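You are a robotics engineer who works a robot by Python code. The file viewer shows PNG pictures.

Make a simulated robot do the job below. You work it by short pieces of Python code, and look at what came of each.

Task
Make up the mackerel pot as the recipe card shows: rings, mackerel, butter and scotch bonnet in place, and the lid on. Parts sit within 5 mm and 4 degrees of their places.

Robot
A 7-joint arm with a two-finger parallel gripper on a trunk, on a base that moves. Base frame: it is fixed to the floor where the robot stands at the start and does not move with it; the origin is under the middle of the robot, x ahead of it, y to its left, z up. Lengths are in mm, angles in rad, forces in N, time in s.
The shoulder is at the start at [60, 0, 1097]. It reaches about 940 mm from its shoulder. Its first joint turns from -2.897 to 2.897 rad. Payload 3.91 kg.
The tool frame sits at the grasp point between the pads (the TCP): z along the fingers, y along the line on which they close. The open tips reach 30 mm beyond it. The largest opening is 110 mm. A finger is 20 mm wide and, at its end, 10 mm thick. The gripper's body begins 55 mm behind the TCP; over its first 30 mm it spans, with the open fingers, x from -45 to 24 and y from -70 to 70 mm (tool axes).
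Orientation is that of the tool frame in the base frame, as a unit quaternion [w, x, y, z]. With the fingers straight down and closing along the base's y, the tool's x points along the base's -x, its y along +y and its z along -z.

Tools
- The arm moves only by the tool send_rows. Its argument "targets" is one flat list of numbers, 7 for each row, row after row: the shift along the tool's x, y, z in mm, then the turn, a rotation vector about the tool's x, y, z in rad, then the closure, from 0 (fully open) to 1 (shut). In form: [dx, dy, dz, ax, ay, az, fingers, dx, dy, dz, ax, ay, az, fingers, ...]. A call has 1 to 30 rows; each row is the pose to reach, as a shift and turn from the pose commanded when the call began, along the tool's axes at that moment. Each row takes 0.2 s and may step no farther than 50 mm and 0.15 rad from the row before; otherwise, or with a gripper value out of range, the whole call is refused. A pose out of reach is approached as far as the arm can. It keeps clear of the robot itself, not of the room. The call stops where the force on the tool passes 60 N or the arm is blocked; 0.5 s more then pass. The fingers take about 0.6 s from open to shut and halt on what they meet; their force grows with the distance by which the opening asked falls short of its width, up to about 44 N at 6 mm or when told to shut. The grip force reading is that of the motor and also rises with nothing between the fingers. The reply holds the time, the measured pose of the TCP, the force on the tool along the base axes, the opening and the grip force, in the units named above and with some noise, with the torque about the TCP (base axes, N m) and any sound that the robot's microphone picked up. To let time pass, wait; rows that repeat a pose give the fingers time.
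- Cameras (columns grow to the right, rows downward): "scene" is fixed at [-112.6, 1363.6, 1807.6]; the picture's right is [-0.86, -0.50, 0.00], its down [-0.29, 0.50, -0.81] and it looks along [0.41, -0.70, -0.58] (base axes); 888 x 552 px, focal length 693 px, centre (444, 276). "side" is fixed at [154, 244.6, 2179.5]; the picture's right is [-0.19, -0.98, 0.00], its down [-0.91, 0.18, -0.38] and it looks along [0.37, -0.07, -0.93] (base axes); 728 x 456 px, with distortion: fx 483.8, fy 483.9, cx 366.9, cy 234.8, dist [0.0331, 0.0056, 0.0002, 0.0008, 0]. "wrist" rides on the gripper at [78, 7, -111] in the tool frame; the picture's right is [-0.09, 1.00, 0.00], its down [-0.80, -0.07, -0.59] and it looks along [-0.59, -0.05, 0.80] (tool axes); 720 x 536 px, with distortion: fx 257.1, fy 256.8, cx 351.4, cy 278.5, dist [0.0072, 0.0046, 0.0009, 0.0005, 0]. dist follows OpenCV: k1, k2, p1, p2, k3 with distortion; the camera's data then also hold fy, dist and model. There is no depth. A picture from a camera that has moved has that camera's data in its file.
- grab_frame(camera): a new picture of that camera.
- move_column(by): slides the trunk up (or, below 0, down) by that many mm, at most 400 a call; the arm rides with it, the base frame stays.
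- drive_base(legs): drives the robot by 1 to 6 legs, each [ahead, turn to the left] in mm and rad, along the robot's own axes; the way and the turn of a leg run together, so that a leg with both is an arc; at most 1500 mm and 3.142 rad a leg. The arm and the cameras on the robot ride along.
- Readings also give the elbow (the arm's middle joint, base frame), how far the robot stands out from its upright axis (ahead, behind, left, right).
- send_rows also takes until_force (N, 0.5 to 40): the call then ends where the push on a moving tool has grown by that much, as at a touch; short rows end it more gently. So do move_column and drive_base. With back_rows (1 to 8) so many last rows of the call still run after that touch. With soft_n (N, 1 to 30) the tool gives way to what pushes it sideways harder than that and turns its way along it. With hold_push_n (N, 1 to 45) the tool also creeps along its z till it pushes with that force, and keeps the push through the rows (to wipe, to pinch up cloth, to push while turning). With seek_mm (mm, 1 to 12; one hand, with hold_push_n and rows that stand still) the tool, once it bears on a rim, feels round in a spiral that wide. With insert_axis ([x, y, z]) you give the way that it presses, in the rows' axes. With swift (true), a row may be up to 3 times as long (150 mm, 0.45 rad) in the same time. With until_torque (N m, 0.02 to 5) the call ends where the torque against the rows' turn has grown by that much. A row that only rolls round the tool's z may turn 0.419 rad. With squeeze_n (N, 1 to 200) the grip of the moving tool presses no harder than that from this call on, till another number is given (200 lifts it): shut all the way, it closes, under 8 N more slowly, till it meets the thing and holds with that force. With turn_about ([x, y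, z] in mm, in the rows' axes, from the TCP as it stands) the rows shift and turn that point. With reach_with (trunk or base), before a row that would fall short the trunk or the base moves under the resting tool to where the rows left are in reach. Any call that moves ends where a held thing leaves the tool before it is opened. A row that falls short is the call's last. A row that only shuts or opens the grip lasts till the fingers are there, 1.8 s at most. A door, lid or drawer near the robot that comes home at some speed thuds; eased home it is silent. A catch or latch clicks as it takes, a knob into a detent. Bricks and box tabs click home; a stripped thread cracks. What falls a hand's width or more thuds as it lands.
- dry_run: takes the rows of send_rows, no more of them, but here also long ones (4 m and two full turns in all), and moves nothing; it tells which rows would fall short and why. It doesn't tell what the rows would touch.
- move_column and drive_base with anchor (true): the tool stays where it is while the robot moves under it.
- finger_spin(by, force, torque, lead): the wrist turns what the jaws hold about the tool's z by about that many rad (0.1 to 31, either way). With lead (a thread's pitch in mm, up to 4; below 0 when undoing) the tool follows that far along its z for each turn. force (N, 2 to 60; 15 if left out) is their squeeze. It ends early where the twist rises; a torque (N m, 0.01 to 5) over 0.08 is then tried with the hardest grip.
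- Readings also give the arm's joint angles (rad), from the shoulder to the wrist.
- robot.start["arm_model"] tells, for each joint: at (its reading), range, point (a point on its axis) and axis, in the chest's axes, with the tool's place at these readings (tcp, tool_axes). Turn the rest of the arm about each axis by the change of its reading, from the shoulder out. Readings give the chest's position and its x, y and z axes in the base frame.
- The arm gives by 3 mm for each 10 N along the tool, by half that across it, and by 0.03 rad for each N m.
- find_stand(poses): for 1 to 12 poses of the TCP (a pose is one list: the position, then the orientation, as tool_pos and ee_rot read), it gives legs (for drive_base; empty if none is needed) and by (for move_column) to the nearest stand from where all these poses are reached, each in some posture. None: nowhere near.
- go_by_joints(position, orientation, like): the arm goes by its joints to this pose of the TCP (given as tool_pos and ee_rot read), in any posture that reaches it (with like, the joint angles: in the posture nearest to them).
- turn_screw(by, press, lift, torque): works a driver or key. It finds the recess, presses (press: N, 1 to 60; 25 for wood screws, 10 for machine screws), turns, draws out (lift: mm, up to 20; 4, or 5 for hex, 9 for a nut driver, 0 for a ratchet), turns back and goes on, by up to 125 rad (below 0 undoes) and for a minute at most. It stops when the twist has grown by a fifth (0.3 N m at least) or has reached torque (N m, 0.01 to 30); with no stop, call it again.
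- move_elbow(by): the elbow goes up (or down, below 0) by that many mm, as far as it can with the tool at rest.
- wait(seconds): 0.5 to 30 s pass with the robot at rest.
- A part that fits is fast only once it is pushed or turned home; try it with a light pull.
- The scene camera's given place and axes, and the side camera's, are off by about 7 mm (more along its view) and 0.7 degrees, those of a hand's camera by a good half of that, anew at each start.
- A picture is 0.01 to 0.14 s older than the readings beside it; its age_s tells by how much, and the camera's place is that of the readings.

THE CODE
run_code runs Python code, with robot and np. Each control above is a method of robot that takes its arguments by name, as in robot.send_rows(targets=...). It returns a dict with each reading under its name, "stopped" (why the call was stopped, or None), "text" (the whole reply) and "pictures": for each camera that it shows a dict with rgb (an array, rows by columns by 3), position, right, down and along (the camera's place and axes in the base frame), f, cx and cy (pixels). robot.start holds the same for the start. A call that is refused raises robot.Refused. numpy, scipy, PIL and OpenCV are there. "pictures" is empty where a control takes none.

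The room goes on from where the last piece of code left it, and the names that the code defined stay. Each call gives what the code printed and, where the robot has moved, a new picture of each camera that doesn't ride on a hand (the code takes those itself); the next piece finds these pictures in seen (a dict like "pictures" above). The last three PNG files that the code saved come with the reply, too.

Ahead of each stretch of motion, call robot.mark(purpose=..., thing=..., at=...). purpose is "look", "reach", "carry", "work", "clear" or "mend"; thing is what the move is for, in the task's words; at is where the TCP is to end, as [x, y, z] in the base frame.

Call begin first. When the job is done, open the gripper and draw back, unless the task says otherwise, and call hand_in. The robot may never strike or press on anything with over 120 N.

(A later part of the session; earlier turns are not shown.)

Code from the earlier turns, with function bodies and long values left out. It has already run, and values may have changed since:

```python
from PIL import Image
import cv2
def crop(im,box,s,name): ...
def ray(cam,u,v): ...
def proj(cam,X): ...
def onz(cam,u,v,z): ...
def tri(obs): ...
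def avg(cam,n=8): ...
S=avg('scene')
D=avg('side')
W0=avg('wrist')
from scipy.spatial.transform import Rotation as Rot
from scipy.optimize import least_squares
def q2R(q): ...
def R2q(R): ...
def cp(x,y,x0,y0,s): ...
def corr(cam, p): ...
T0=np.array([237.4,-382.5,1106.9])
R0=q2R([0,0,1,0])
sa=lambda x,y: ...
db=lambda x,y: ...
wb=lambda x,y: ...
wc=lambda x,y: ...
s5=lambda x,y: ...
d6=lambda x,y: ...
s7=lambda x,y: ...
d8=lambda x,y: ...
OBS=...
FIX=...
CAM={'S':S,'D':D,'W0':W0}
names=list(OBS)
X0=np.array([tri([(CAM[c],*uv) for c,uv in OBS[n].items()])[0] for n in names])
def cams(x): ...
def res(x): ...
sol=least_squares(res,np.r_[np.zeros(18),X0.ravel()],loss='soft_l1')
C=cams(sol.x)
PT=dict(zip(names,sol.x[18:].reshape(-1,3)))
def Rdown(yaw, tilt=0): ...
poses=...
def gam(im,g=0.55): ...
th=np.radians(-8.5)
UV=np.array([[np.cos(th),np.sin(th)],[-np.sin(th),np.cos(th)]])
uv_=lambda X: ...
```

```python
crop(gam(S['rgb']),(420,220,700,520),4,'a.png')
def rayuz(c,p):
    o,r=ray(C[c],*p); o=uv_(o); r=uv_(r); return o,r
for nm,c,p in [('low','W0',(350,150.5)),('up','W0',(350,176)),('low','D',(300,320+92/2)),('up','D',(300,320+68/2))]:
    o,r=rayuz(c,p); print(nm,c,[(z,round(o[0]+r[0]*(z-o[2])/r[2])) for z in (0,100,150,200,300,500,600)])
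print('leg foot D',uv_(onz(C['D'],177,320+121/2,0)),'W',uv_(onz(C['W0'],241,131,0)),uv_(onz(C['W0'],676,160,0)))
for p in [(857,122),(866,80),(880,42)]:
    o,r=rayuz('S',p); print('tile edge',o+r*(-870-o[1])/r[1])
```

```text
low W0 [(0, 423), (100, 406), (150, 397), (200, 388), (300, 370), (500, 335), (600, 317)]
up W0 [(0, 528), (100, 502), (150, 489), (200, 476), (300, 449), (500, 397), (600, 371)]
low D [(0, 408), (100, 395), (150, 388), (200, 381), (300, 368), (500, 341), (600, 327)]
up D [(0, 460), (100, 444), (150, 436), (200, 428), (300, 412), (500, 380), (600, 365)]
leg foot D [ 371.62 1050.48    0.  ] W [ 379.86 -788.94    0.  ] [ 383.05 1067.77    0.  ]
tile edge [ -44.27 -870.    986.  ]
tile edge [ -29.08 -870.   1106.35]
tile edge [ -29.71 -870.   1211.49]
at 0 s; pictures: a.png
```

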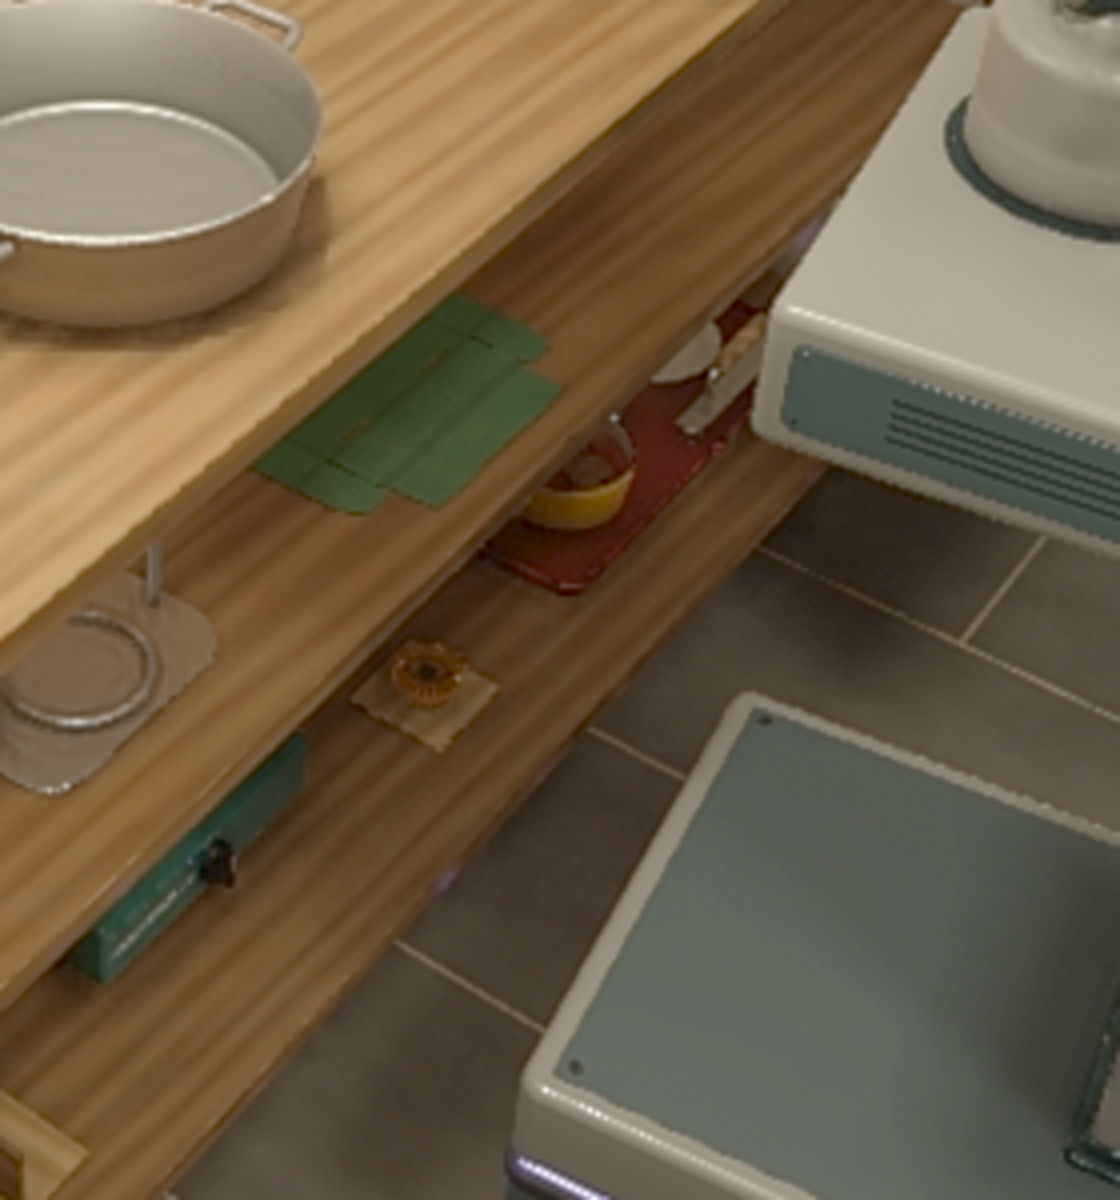

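```python
print(uv_(onz(C['W0'],402,60,200)),onz(C['W0'],402,60,200),onz(C['W0'],470,113,235))
LOG=[]
def show(r):
    LOG.append(r); print(r['text'])
robot.mark(purpose='reach',thing='parts on the board and the pot',at=[295,-445,1107])
r=robot.drive_base(legs=[[0,-0.348],[118,0.2]]); show(r)
```

```text
[ 132.96 -198.04  200.  ] [ 102.23 -215.52  200.  ] [252.75   0.43 235.  ]
time: 2.6
tool_pos: [291.6, -442.4, 1105.8]
ee_rot: [0.0, 0.075, 0.997, 0.0]
contact_force: [1.1, 0.4, -0.2]
moment: [0.01, -0.01, -0.01]
gripper_width: 110.0
gripper_force: 0.0
joint angles: [0.969, 0.18, -0.187, 1.953, 0.04, 1.011, -1.175]
elbow: [213.5, -135.3, 1465.4]
trunk travel left (down, up): [-542.0, 68.0]
robot x, y, heading: [113.1, -25.8, -0.147]
stands out: [290.0, 250.0, 258.0, 452.0]
chest position: [113.8, -30.0, 1098.0]
chest axes: [[0.9886, -0.1503, -0.0005], [0.1503, 0.9886, 0.0], [0.0005, -0.0001, 1.0]]
at 3 s; pictures: scene, side
```

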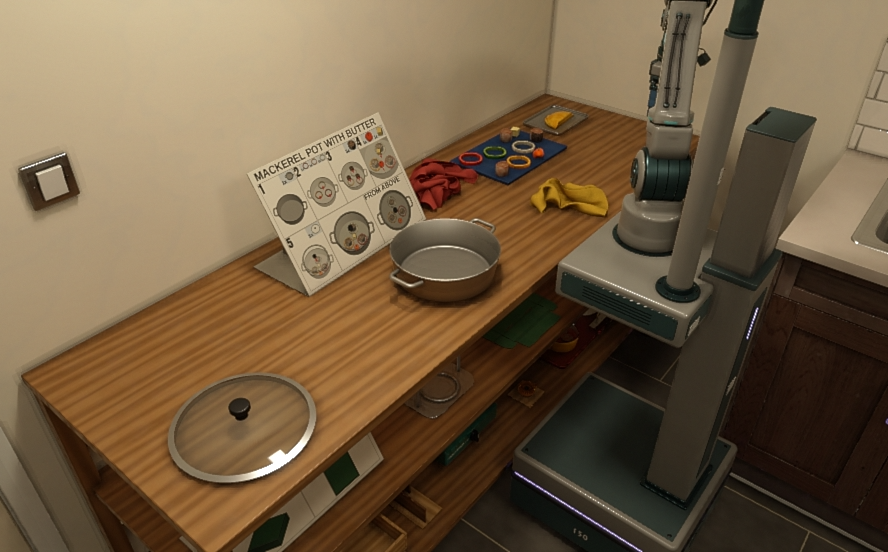

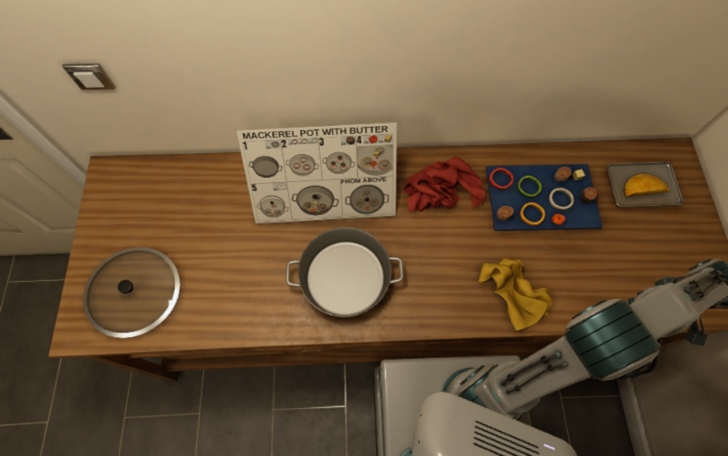

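```python
np.set_printoptions(precision=4,suppress=True)
print(r['tool_pos'],r['ee_rot'])
# nominal camera in the tool frame
def camR(c): 
    R=np.array([c['right'],c['down'],c['along']]).T;U,_,Vt=np.linalg.svd(R);return U@Vt
RcT=R0.T@camR(W0); pcT=R0.T@(W0['position']-T0); print(RcT,pcT)
W1=avg('wrist',12)
Rt=q2R(r['ee_rot']); print(Rt.T@camR(W1),Rt.T@(W1['position']-np.array(r['tool_pos'])))
fr=[robot.grab_frame(camera='wrist')['pictures']['wrist'] for i in range(8)]
print(np.std([f['position'] for f in fr],0),np.std([f['along'] for f in fr],0))
WC=sol.x[12:18].copy()
def wcam(T,R):
    c={k:W0[k] for k in ['f','fy','cx','cy','dist']}
    c['position']=np.array(T)+R@pcT; c['right'],c['down'],c['along']=(R@RcT).T
    return corr(c,WC)
ex=(PT['cBR']-PT['cBL']+PT['cTR']-PT['cTL']);ex/=np.linalg.norm(ex)
ey=(PT['cTL']-PT['cBL']+PT['cTR']-PT['cBR']);ey-=ex*(ey@ex);ey/=np.linalg.norm(ey);en=np.cross(ex,ey);cO=PT['cBL']
def lookpose(a,b,d,tilt):
    R=Rdown(-7,tilt);cam=cO+a*ex+b*ey+d*en
    return cam-R@pcT,R
TA,RA=lookpose(320,135,230,40);print(TA)
# predicted view
src=np.float32([proj(C['S'],PT[k])[0] for k in ['cTL','cTR','cBR','cBL']])
dst=np.float32([proj(wcam(TA,RA),PT[k])[0] for k in ['cTL','cTR','cBR','cBL']])
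im=cv2.warpPerspective(S['rgb'],cv2.getPerspectiveTransform(src,dst),(720,536))
Image.fromarray((0.6*im+0.6*W0['rgb']).clip(0,255).astype(np.uint8)).save('a.png')
Image.fromarray(W1['rgb']).save('b.png')
print('cab corner',uv_(onz(C['S'],779,238,900)))
```

```text
[291.6, -442.4, 1105.8] [0.0, 0.075, 0.997, 0.0]
[[-0.089  -0.8001 -0.5932]
 [ 0.996  -0.072  -0.0524]
 [-0.0008 -0.5955  0.8034]] [  78.7    7.2 -110.2]
[[-0.088  -0.8012 -0.5919]
 [ 0.9961 -0.0711 -0.0519]
 [-0.0005 -0.5942  0.8043]] [  77.4447    8.5097 -111.8   ]
[0. 0. 0.] [0. 0. 0.]
[ 750.4364  123.5801 1045.7061]
cab corner [ -45.5053 -254.9023  900.    ]
at 3 s; pictures: a.png, b.png
```

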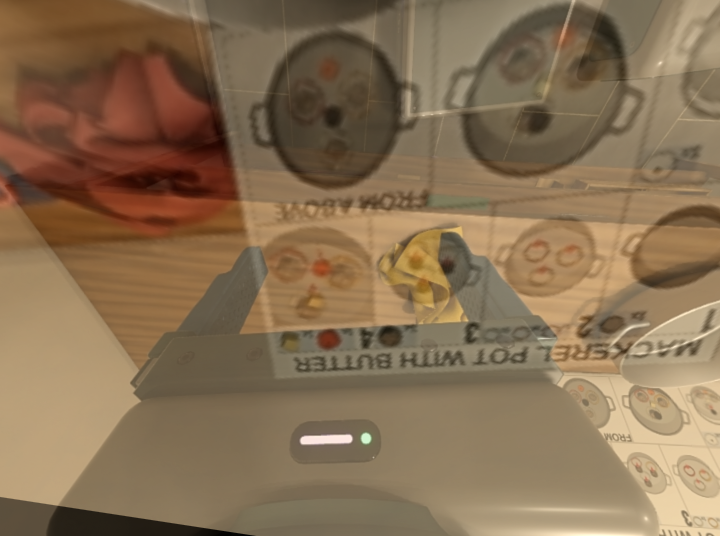

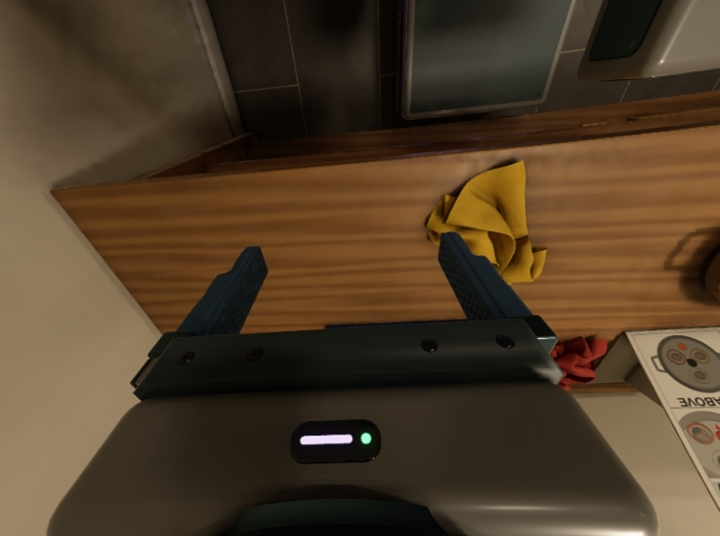

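```python
from scipy.spatial.transform import Slerp
from scipy.interpolate import PchipInterpolator,CubicSpline
pcT=np.array([78.1,7.4,-111.0]); RcT=Rot.from_matrix([RcT,Rt.T@camR(W1)]).mean().as_matrix()
ST={'g':0.0}
def pose():
    c=robot.grab_frame(camera='wrist')['pictures']['wrist']
    R=camR(c)@RcT.T; return np.array(c['position'])-R@pcT,R
def bez(P,t):
    P=[np.array(p,float) for p in P]
    while len(P)>1: P=[a[None]*(1-t[:,None])+b[None]*t[:,None] if a.ndim==1 else a*(1-t[:,None])+b*t[:,None] for a,b in zip(P[:-1],P[1:])]
    return P[0]
def plan(ctrl,Rend,g=None,vmax=46,wmax=0.135,rs=(0,1),gs=(0,1),start=None,acc=16,vend=None,via=None):
    """Bezier from the present pose through control points ctrl; turn and grip blended over parts of the way"""
    T,R=start if start is not None else pose()
    t=np.linspace(0,1,600);X=bez([T]+list(ctrl),t)
    s=np.r_[0,np.cumsum(np.linalg.norm(np.diff(X,axis=0),axis=1))];f=s/s[-1] if s[-1]>1e-6 else t
    def sm(f,a,b): x=np.clip((f-a)/(b-a),0,1); return 0.5*x+0.5*x*x*(3-2*x)
    w=sm(f,*rs)
    if via is None: Rs=Slerp([0,1],Rot.from_matrix([R,Rend]))(w)
    else: Rs=Slerp([0,.5,1],Rot.from_matrix([R,via,Rend]))(w)
    da=np.r_[0,(Rs[:-1].inv()*Rs[1:]).magnitude()]
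    d=np.maximum(np.r_[0,np.diff(s)],da*vmax/wmax)+1e-9;c=np.cumsum(d);L=c[-1]
    v=np.minimum(vmax,np.minimum(np.sqrt(2*acc*c+(acc/2)**2),np.sqrt(2*acc*(L-c)+(vend or acc/2)**2)))
    tt=np.cumsum(d/v);n=max(1,int(np.ceil(tt[-1])))
    idx=[min(599,int(np.searchsorted(tt,tt[-1]*(i+1)/n-1e-9))) for i in range(n)];idx[-1]=599
    g0=ST['g'];g=g0 if g is None else g;G=g0+(g-g0)*np.clip((f-gs[0])/(gs[1]-gs[0]),0,1)
    out=[(X[i],Rs[i].as_matrix(),float(G[i])) for i in idx]
    return (T,R),out
def rows(st,out):
    T,R=st;o=[]
    for X,Ri,g in out: o+=list(R.T@(X-T))+list(Rot.from_matrix(R.T@Ri).as_rotvec())+[float(np.clip(g,0,1))]
    return [float(a) for a in o]
def dry(pl): print(len(pl[1]),'rows:',robot.dry_run(targets=rows(*pl))['text'])
def run(pl,**kw):
    r=robot.send_rows(targets=rows(*pl),**kw);ST['g']=pl[1][-1][2];LOG.append(r)
    T,R=pose()
    print('stopped',r['stopped'],'| t',r['time'],'pos',T.round(1),'err',(T-pl[1][-1][0]).round(1),'rot err deg',np.degrees(Rot.from_matrix(R@pl[1][-1][1].T).as_rotvec()).round(2))
    print(' F',r['contact_force'],'w',r['gripper_width'],'gf',r['gripper_force'],'q',r['joint angles'],'trunk',r['trunk travel left (down, up)'])
    extra=[l for l in r['text'].split('\n') if not any(l.startswith(k) for k in ['time','tool_pos','ee_rot','contact_force','moment','gripper_','joint angles','elbow','trunk travel','robot x','stands out','chest'])]
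    if extra: print(' ',extra)
    return r
TA,RA=lookpose(322,135,208,39)
pl=plan([[480,-230,1110],TA+120*en,TA],RA,rs=(0.05,0.95))
print(TA);dry(pl)
```

```text
[ 768.59    119.2552 1031.5175]
19 rows: every row is in reach
at 3 s; pictures: scene, side
```

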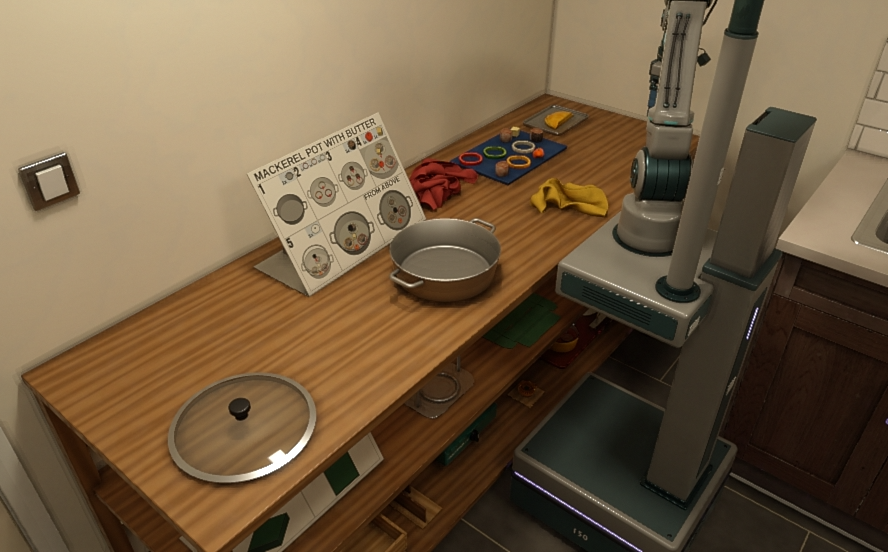

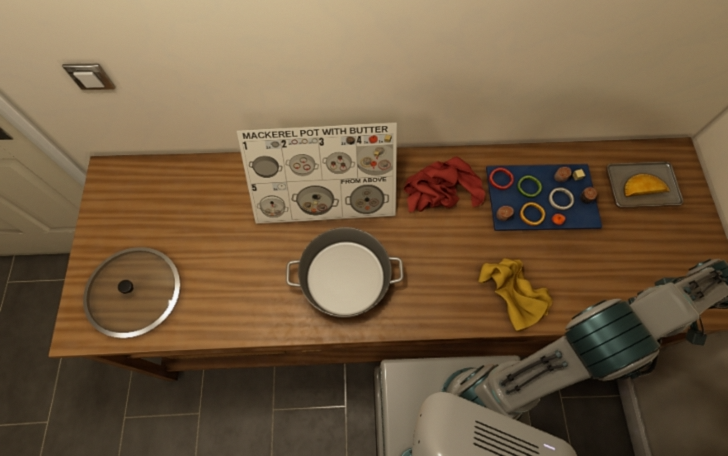

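```python
cl=min((TA+RA@np.array(p)-cO)@en for p in [(-10,65,30),(-10,-65,30),(10,65,30),(10,-65,30),(-45,70,-55),(-45,-70,-55)]);print('clear',cl)
assert cl>35
robot.mark(purpose='look',thing='recipe card',at=TA.tolist())
r=run(pl)
def snap(n=12):
    c=avg('wrist',n);c['T'],c['R']=pose();return c
WA=snap(24)
Image.fromarray(cv2.resize(WA['rgb'][::-1,::-1][160:],None,fx=2,fy=2,interpolation=cv2.INTER_CUBIC)).save('a.png')
```

```text
clear 44.31180748499821
stopped None | t 6.9 pos [ 770.4  117.1 1030.7] err [ 1.8 -2.1 -0.8] rot err deg [-0.06  0.22 -0.03]
 F [0.4, 0.0, 0.3] w 110.0 gf 0.1 q [-0.183, 0.559, 0.414, 1.822, -1.319, 0.501, 1.562] trunk [-542.0, 68.0]
  ["joints allow a turn about the tool's z of: [3.491, -4.538]"]
at 7 s; pictures: scene, side, a.png
```

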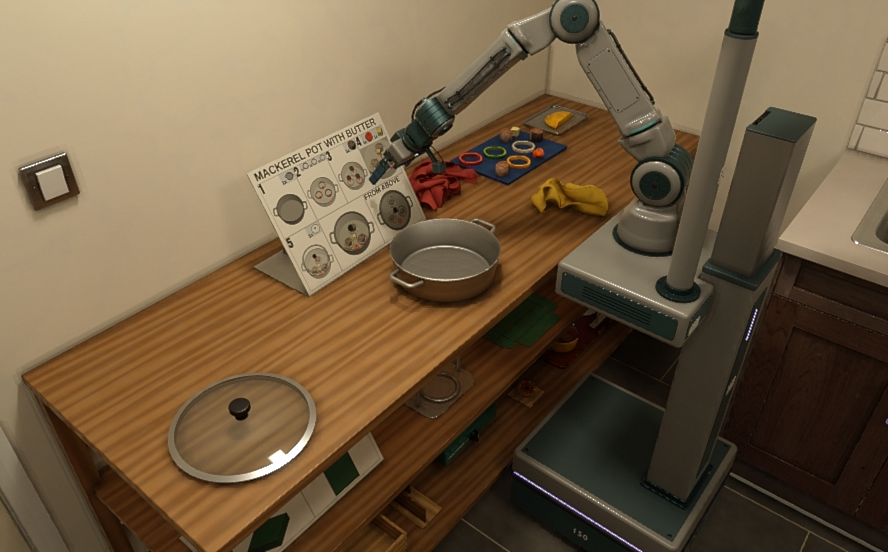

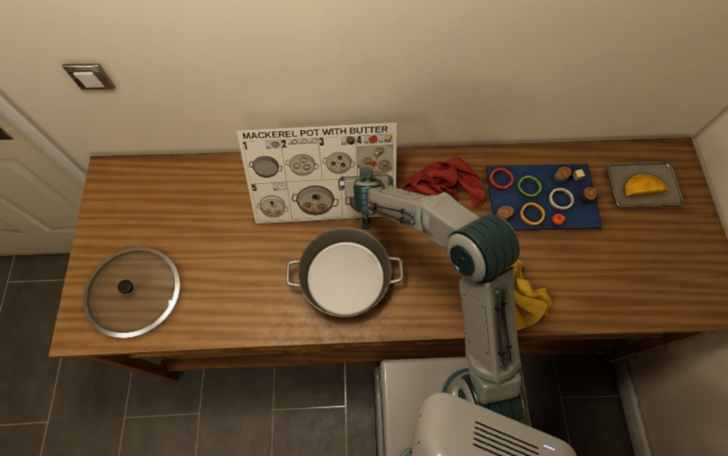

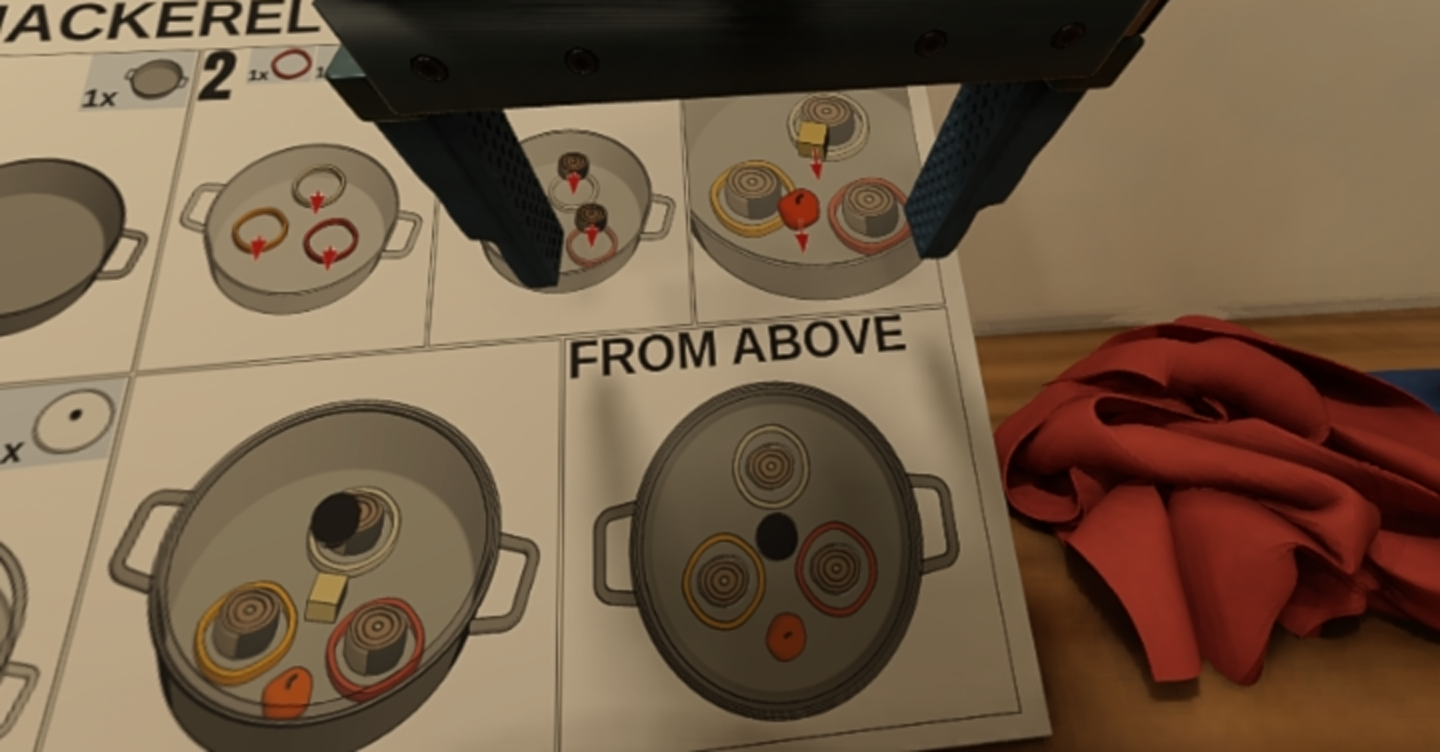

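```python
def wc_(W): 
    c=wcam(W['T'],W['R']);c['rgb']=W['rgb'];return c
def rect(cam,O,a,b,xr,yr,s,interp=cv2.INTER_CUBIC):
    xs=np.arange(xr[0],xr[1],1/s);ys=np.arange(yr[1],yr[0],-1/s)
    X=np.array(O)[None,None]+xs[None,:,None]*np.array(a)+ys[:,None,None]*np.array(b)
    p=fproj(cam,X.reshape(-1,3)).reshape(len(ys),len(xs),2).astype(np.float32)
    return cv2.remap(cam['rgb'],p[...,0],p[...,1],interp)
def fproj(cam,X):
    X=np.atleast_2d(X)-np.array(cam['position']);c=X@np.array([cam['right'],cam['down'],cam['along']]).T
    z=np.maximum(c[:,2],1e-3);x=c[:,0]/z;y=c[:,1]/z;k1,k2,p1,p2,k3=cam.get('dist',np.zeros(5));r2=x*x+y*y
    d=1+k1*r2+k2*r2*r2
    xd=x*d+2*p1*x*y+p2*(r2+2*x*x);yd=y*d+p1*(r2+2*y*y)+2*p2*x*y
    return np.c_[cam['f']*xd+cam['cx'],cam.get('fy',cam['f'])*yd+cam['cy']]
cA=wc_(WA)
def enh(im,lo=1,hi=99.5):
    a,b=np.percentile(im,[lo,hi]);return ((im.astype(float)-a)/(b-a)*255).clip(0,255).astype(np.uint8)
Image.fromarray(enh(rect(cA,cO,ex,ey,(265,425),(-5,140),8))).save('a.png')
Image.fromarray(enh(rect(cA,cO,ex,ey,(115,275),(5,135),8))).save('b.png')
Image.fromarray(enh(rect(cA,cO,ex,ey,(220,420),(130,245),7))).save('c.png')
```

```text
at 7 s; pictures: a.png, b.png, c.png
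```

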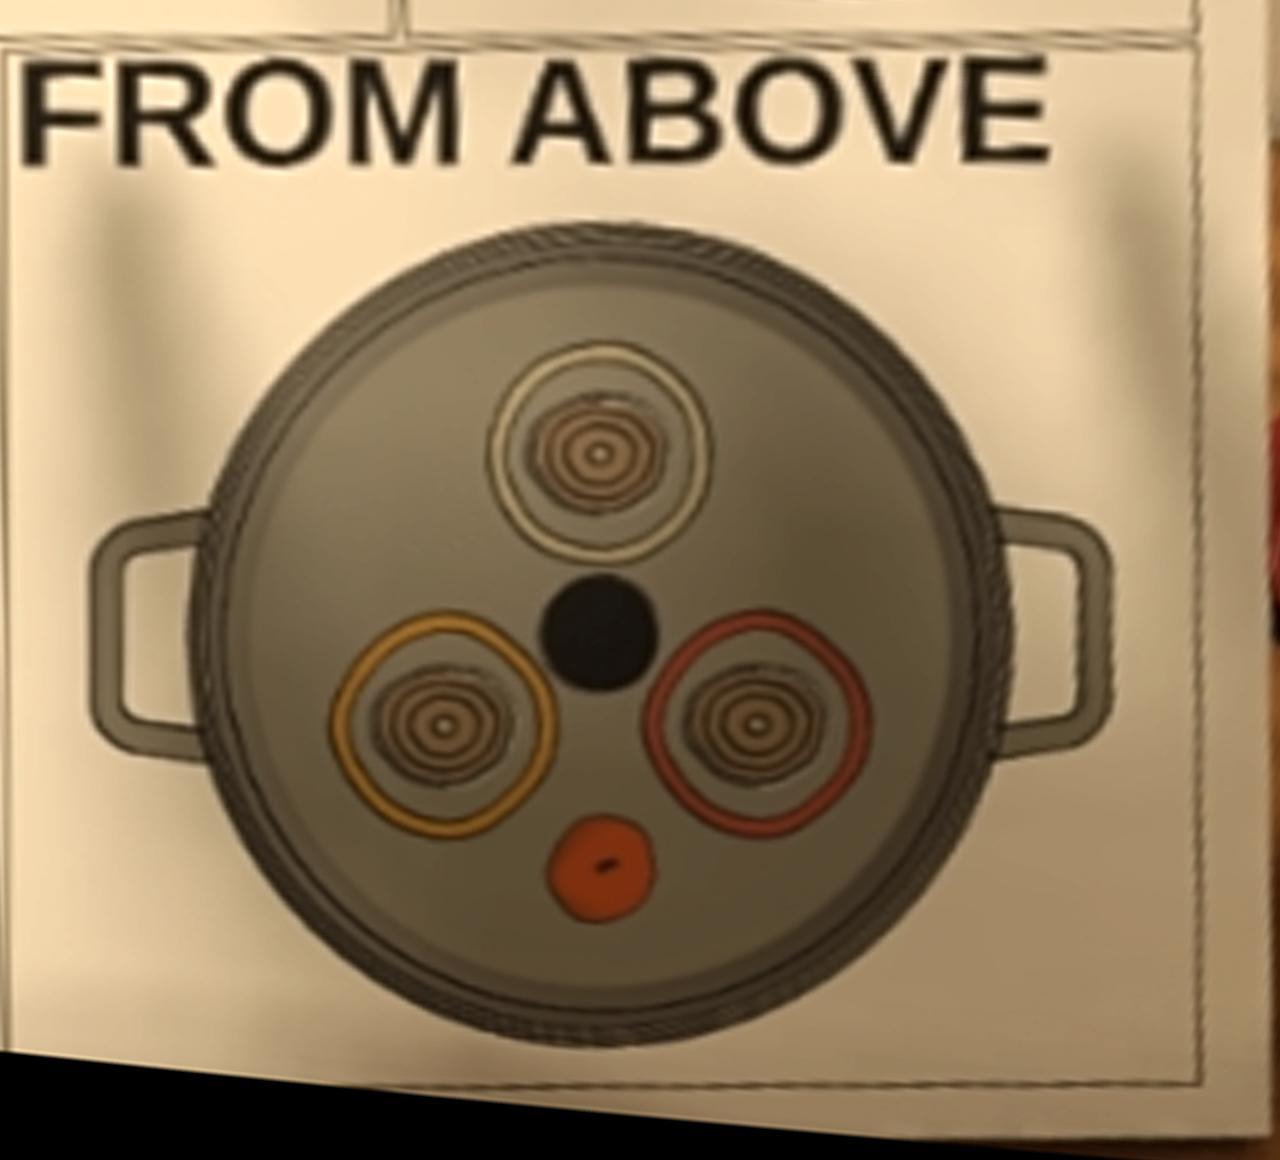

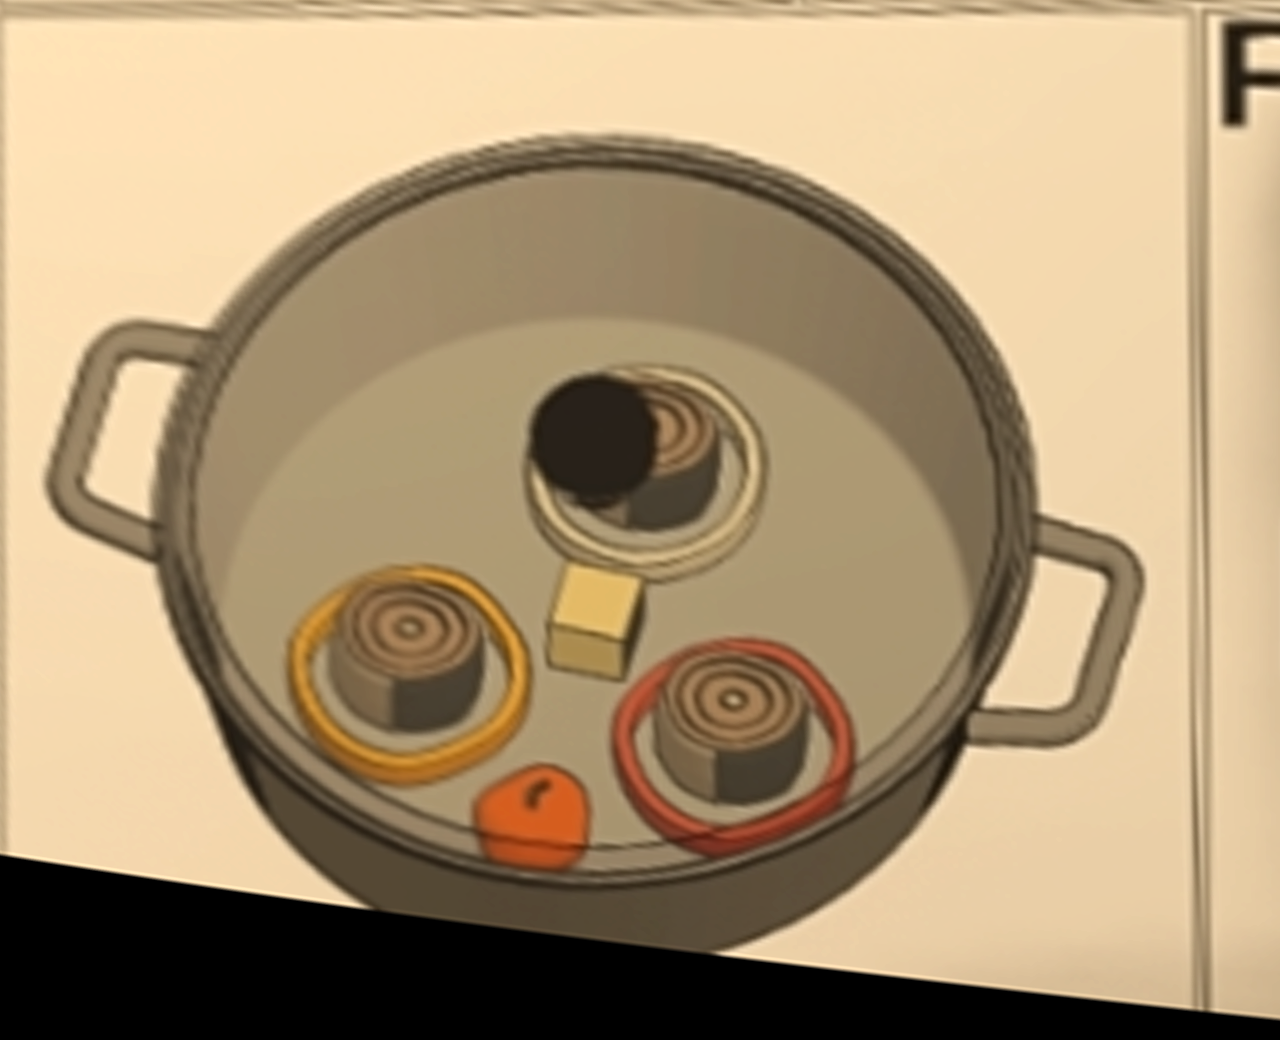

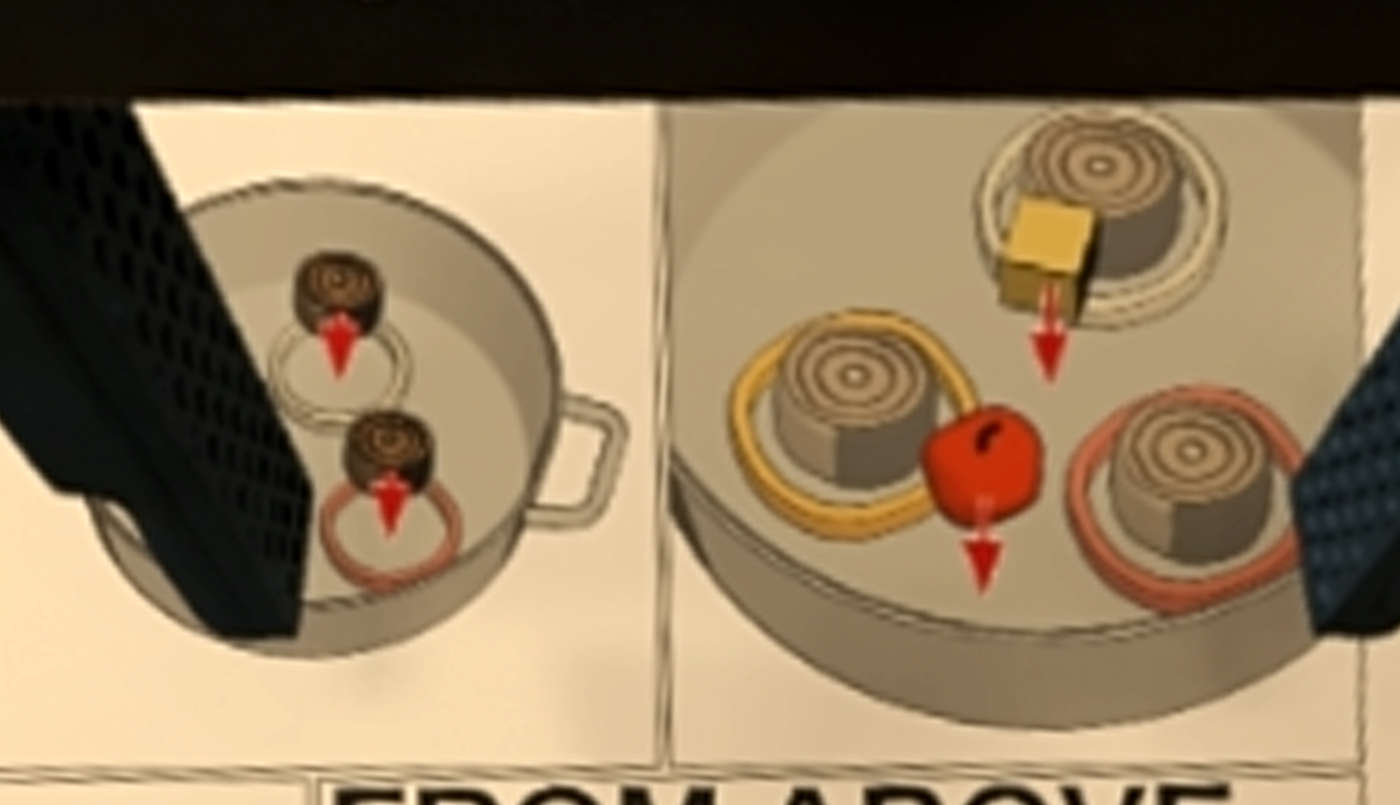

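```python
np.set_printoptions(precision=2,suppress=True)
eu=np.array([np.cos(th),np.sin(th),0]);er=np.array([np.sin(th),-np.cos(th),0]);ez=np.array([0,0,1.])  # away, right
def xy(a,b,z): return a*er+b*eu+z*ez     # table frame: a to the right, b away
def ab(X): return np.array([X@er,X@eu,X[2]])
Cd=C['D'];Cs=C['S']
Image.fromarray(rect(Cd,863*ez,er,eu,(140,500),(650,900),4)).save('a.png')
Image.fromarray(rect(Cd,885*ez,er,eu,(140,500),(650,900),4)).save('b.png')
for k in ['red','yel','whi','m1','m2','m3','butter','hRn','hRf','hLn','hLf']: print(k,ab(PT[k]))
# pot rim from the two fixed cameras
rimS=[sa(*p) for p in [(122,350),(160,465),(260,540),(400,588),(560,602),(720,583),(860,535),(965,455),(1004,350),(950,232),(760,137),(570,108),(380,133),(200,215)]]
rimD=[db(*p) for p in [(188,465),(215,320),(330,178),(450,115),(560,98),(700,128),(830,215),(910,335),(930,450),(895,600),(800,715),(680,793),(550,818),(400,783),(280,700),(215,600)]]
def rr(x):
    return [np.linalg.norm(onz(c,*p,x[2])[:2]-x[:2])-x[3] for c,ps in [(Cs,rimS),(Cd,rimD)] for p in ps]
s=least_squares(rr,[573,214,925,125]);print(s.x,np.std(s.fun),ab(s.x[:3]))
```

```text
red [195.16 835.41 864.67]
yel [271.73 713.06 863.49]
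whi [367.75 760.23 862.67]
m1 [185.39 713.13 884.99]
m2 [382.74 837.84 884.5 ]
m3 [445.54 763.17 885.07]
butter [433.97 837.07 875.6 ]
hRn [-142.95  507.5   908.88]
hRf [-142.16  563.83  908.73]
hLn [-450.97  507.14  911.4 ]
hLf [-451.42  562.02  913.62]
[573.41 214.92 919.36 127.66] 0.9484799910844096 [-297.32  535.34  919.36]
at 7 s; pictures: a.png, b.png
```

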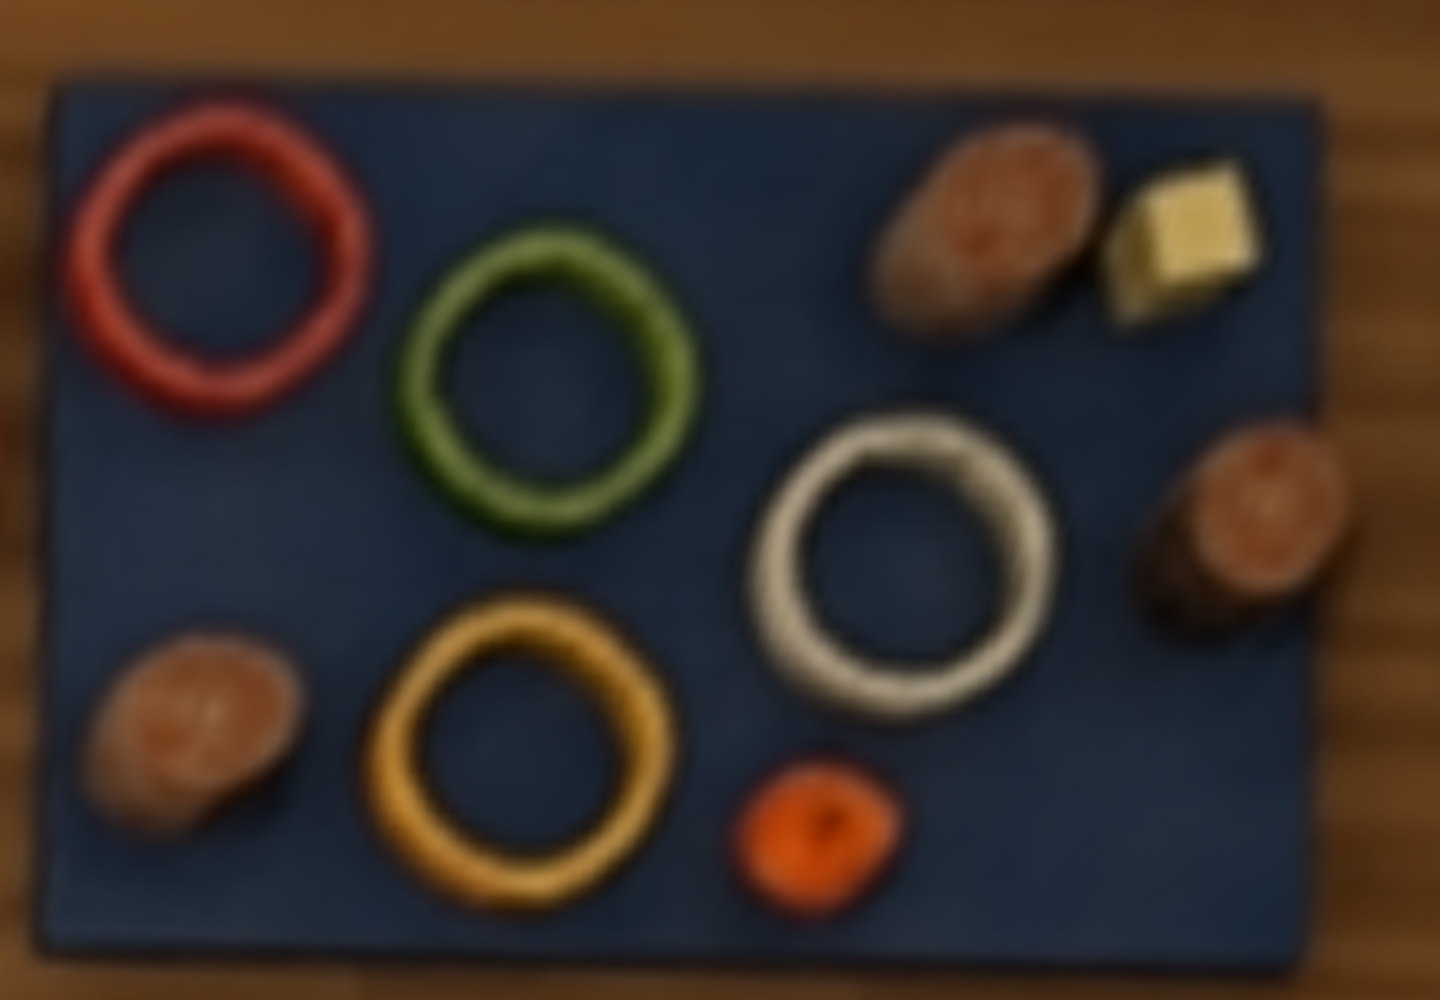

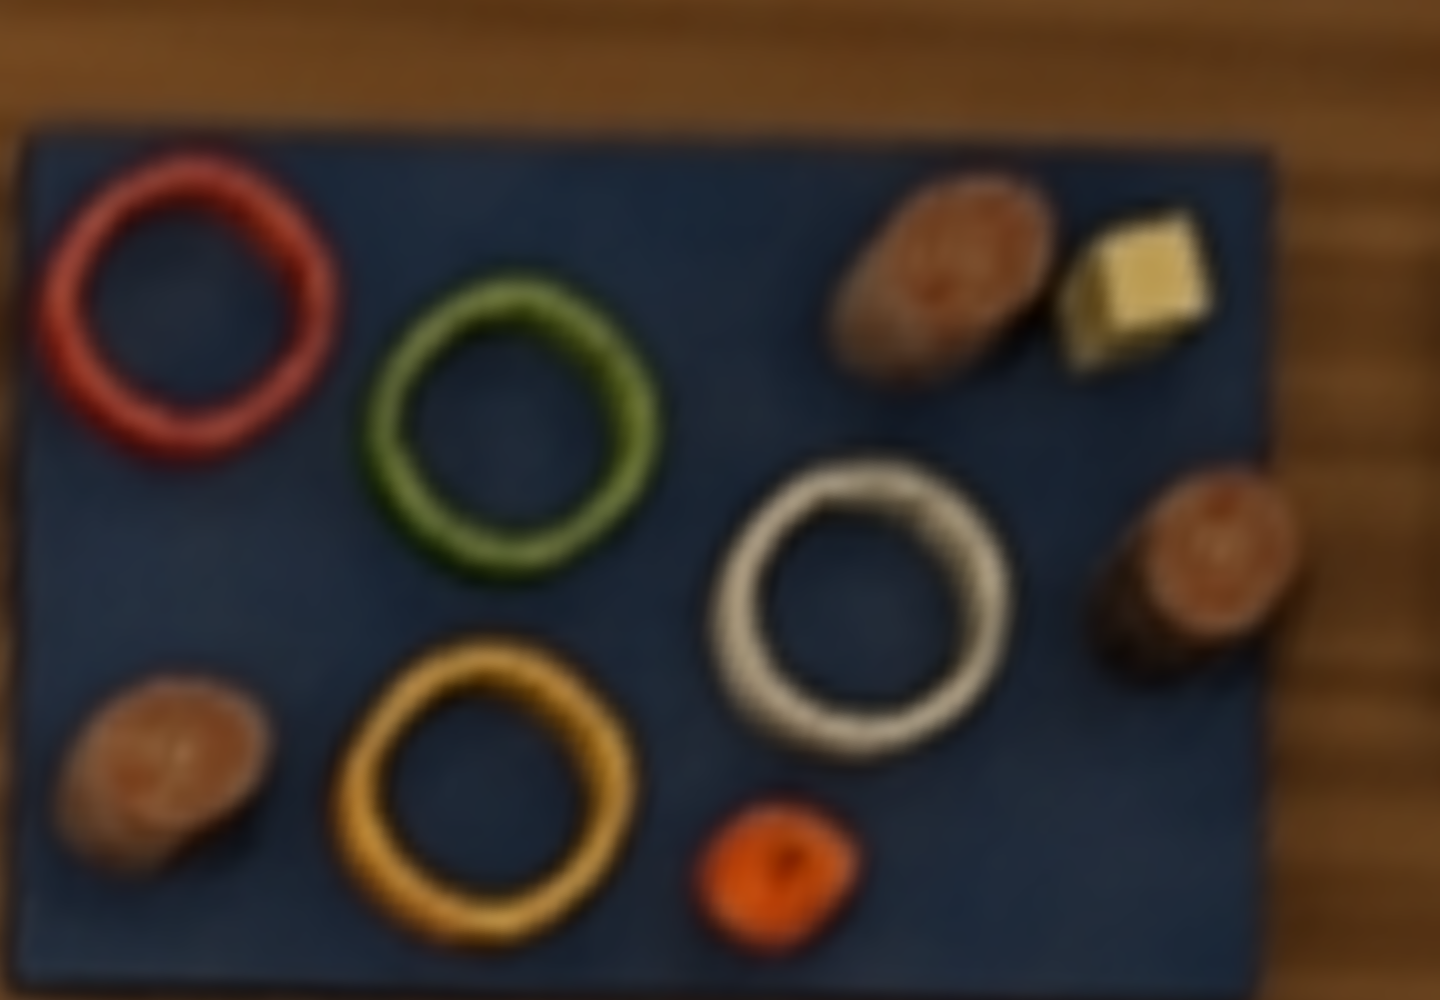

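```python
def Rt_(fwd,tilt=0): return Rdown(fwd-98.5,tilt)     # fwd: heading of the hand in the table frame
gw=lambda w:1-w/110
Tp=xy(195,835,965)
pl=plan([[715,90,1060],[760,-290,1050],Tp],Rt_(135),g=gw(88),rs=(0.05,0.9),gs=(0.3,0.8))
dry(pl)
print(robot.dry_run(targets=rows(pl[0],pl[1]+[(xy(195,835,884),Rt_(135),0.2)]))['text'])
robot.mark(purpose='reach',thing='red ring',at=xy(195,835,885).tolist())
r=run(pl)
WB=snap(16)
Image.fromarray(cv2.resize(WB['rgb'][::-1,::-1][160:],None,fx=2,fy=2,interpolation=cv2.INTER_CUBIC)).save('a.png')
Image.fromarray(rect(wc_(WB),863*ez,er,eu,(120,480),(650,920),4)).save('b.png')
```

```text
13 rows: every row is in reach
every row is in reach
stopped None | t 10.0 pos [ 794.3 -313.6  964.6] err [-2.7  2.6 -0.4] rot err deg [ 0.18 -0.29  0.02]
 F [0.0, -0.8, -0.6] w 88.4 gf 0.0 q [0.613, 1.147, 0.855, 0.958, -0.785, 1.309, -0.707] trunk [-542.0, 68.0]
  ["joints allow a turn about the tool's z of: [4.189, -2.443]"]
at 10 s; pictures: scene, side, a.png, b.png
```

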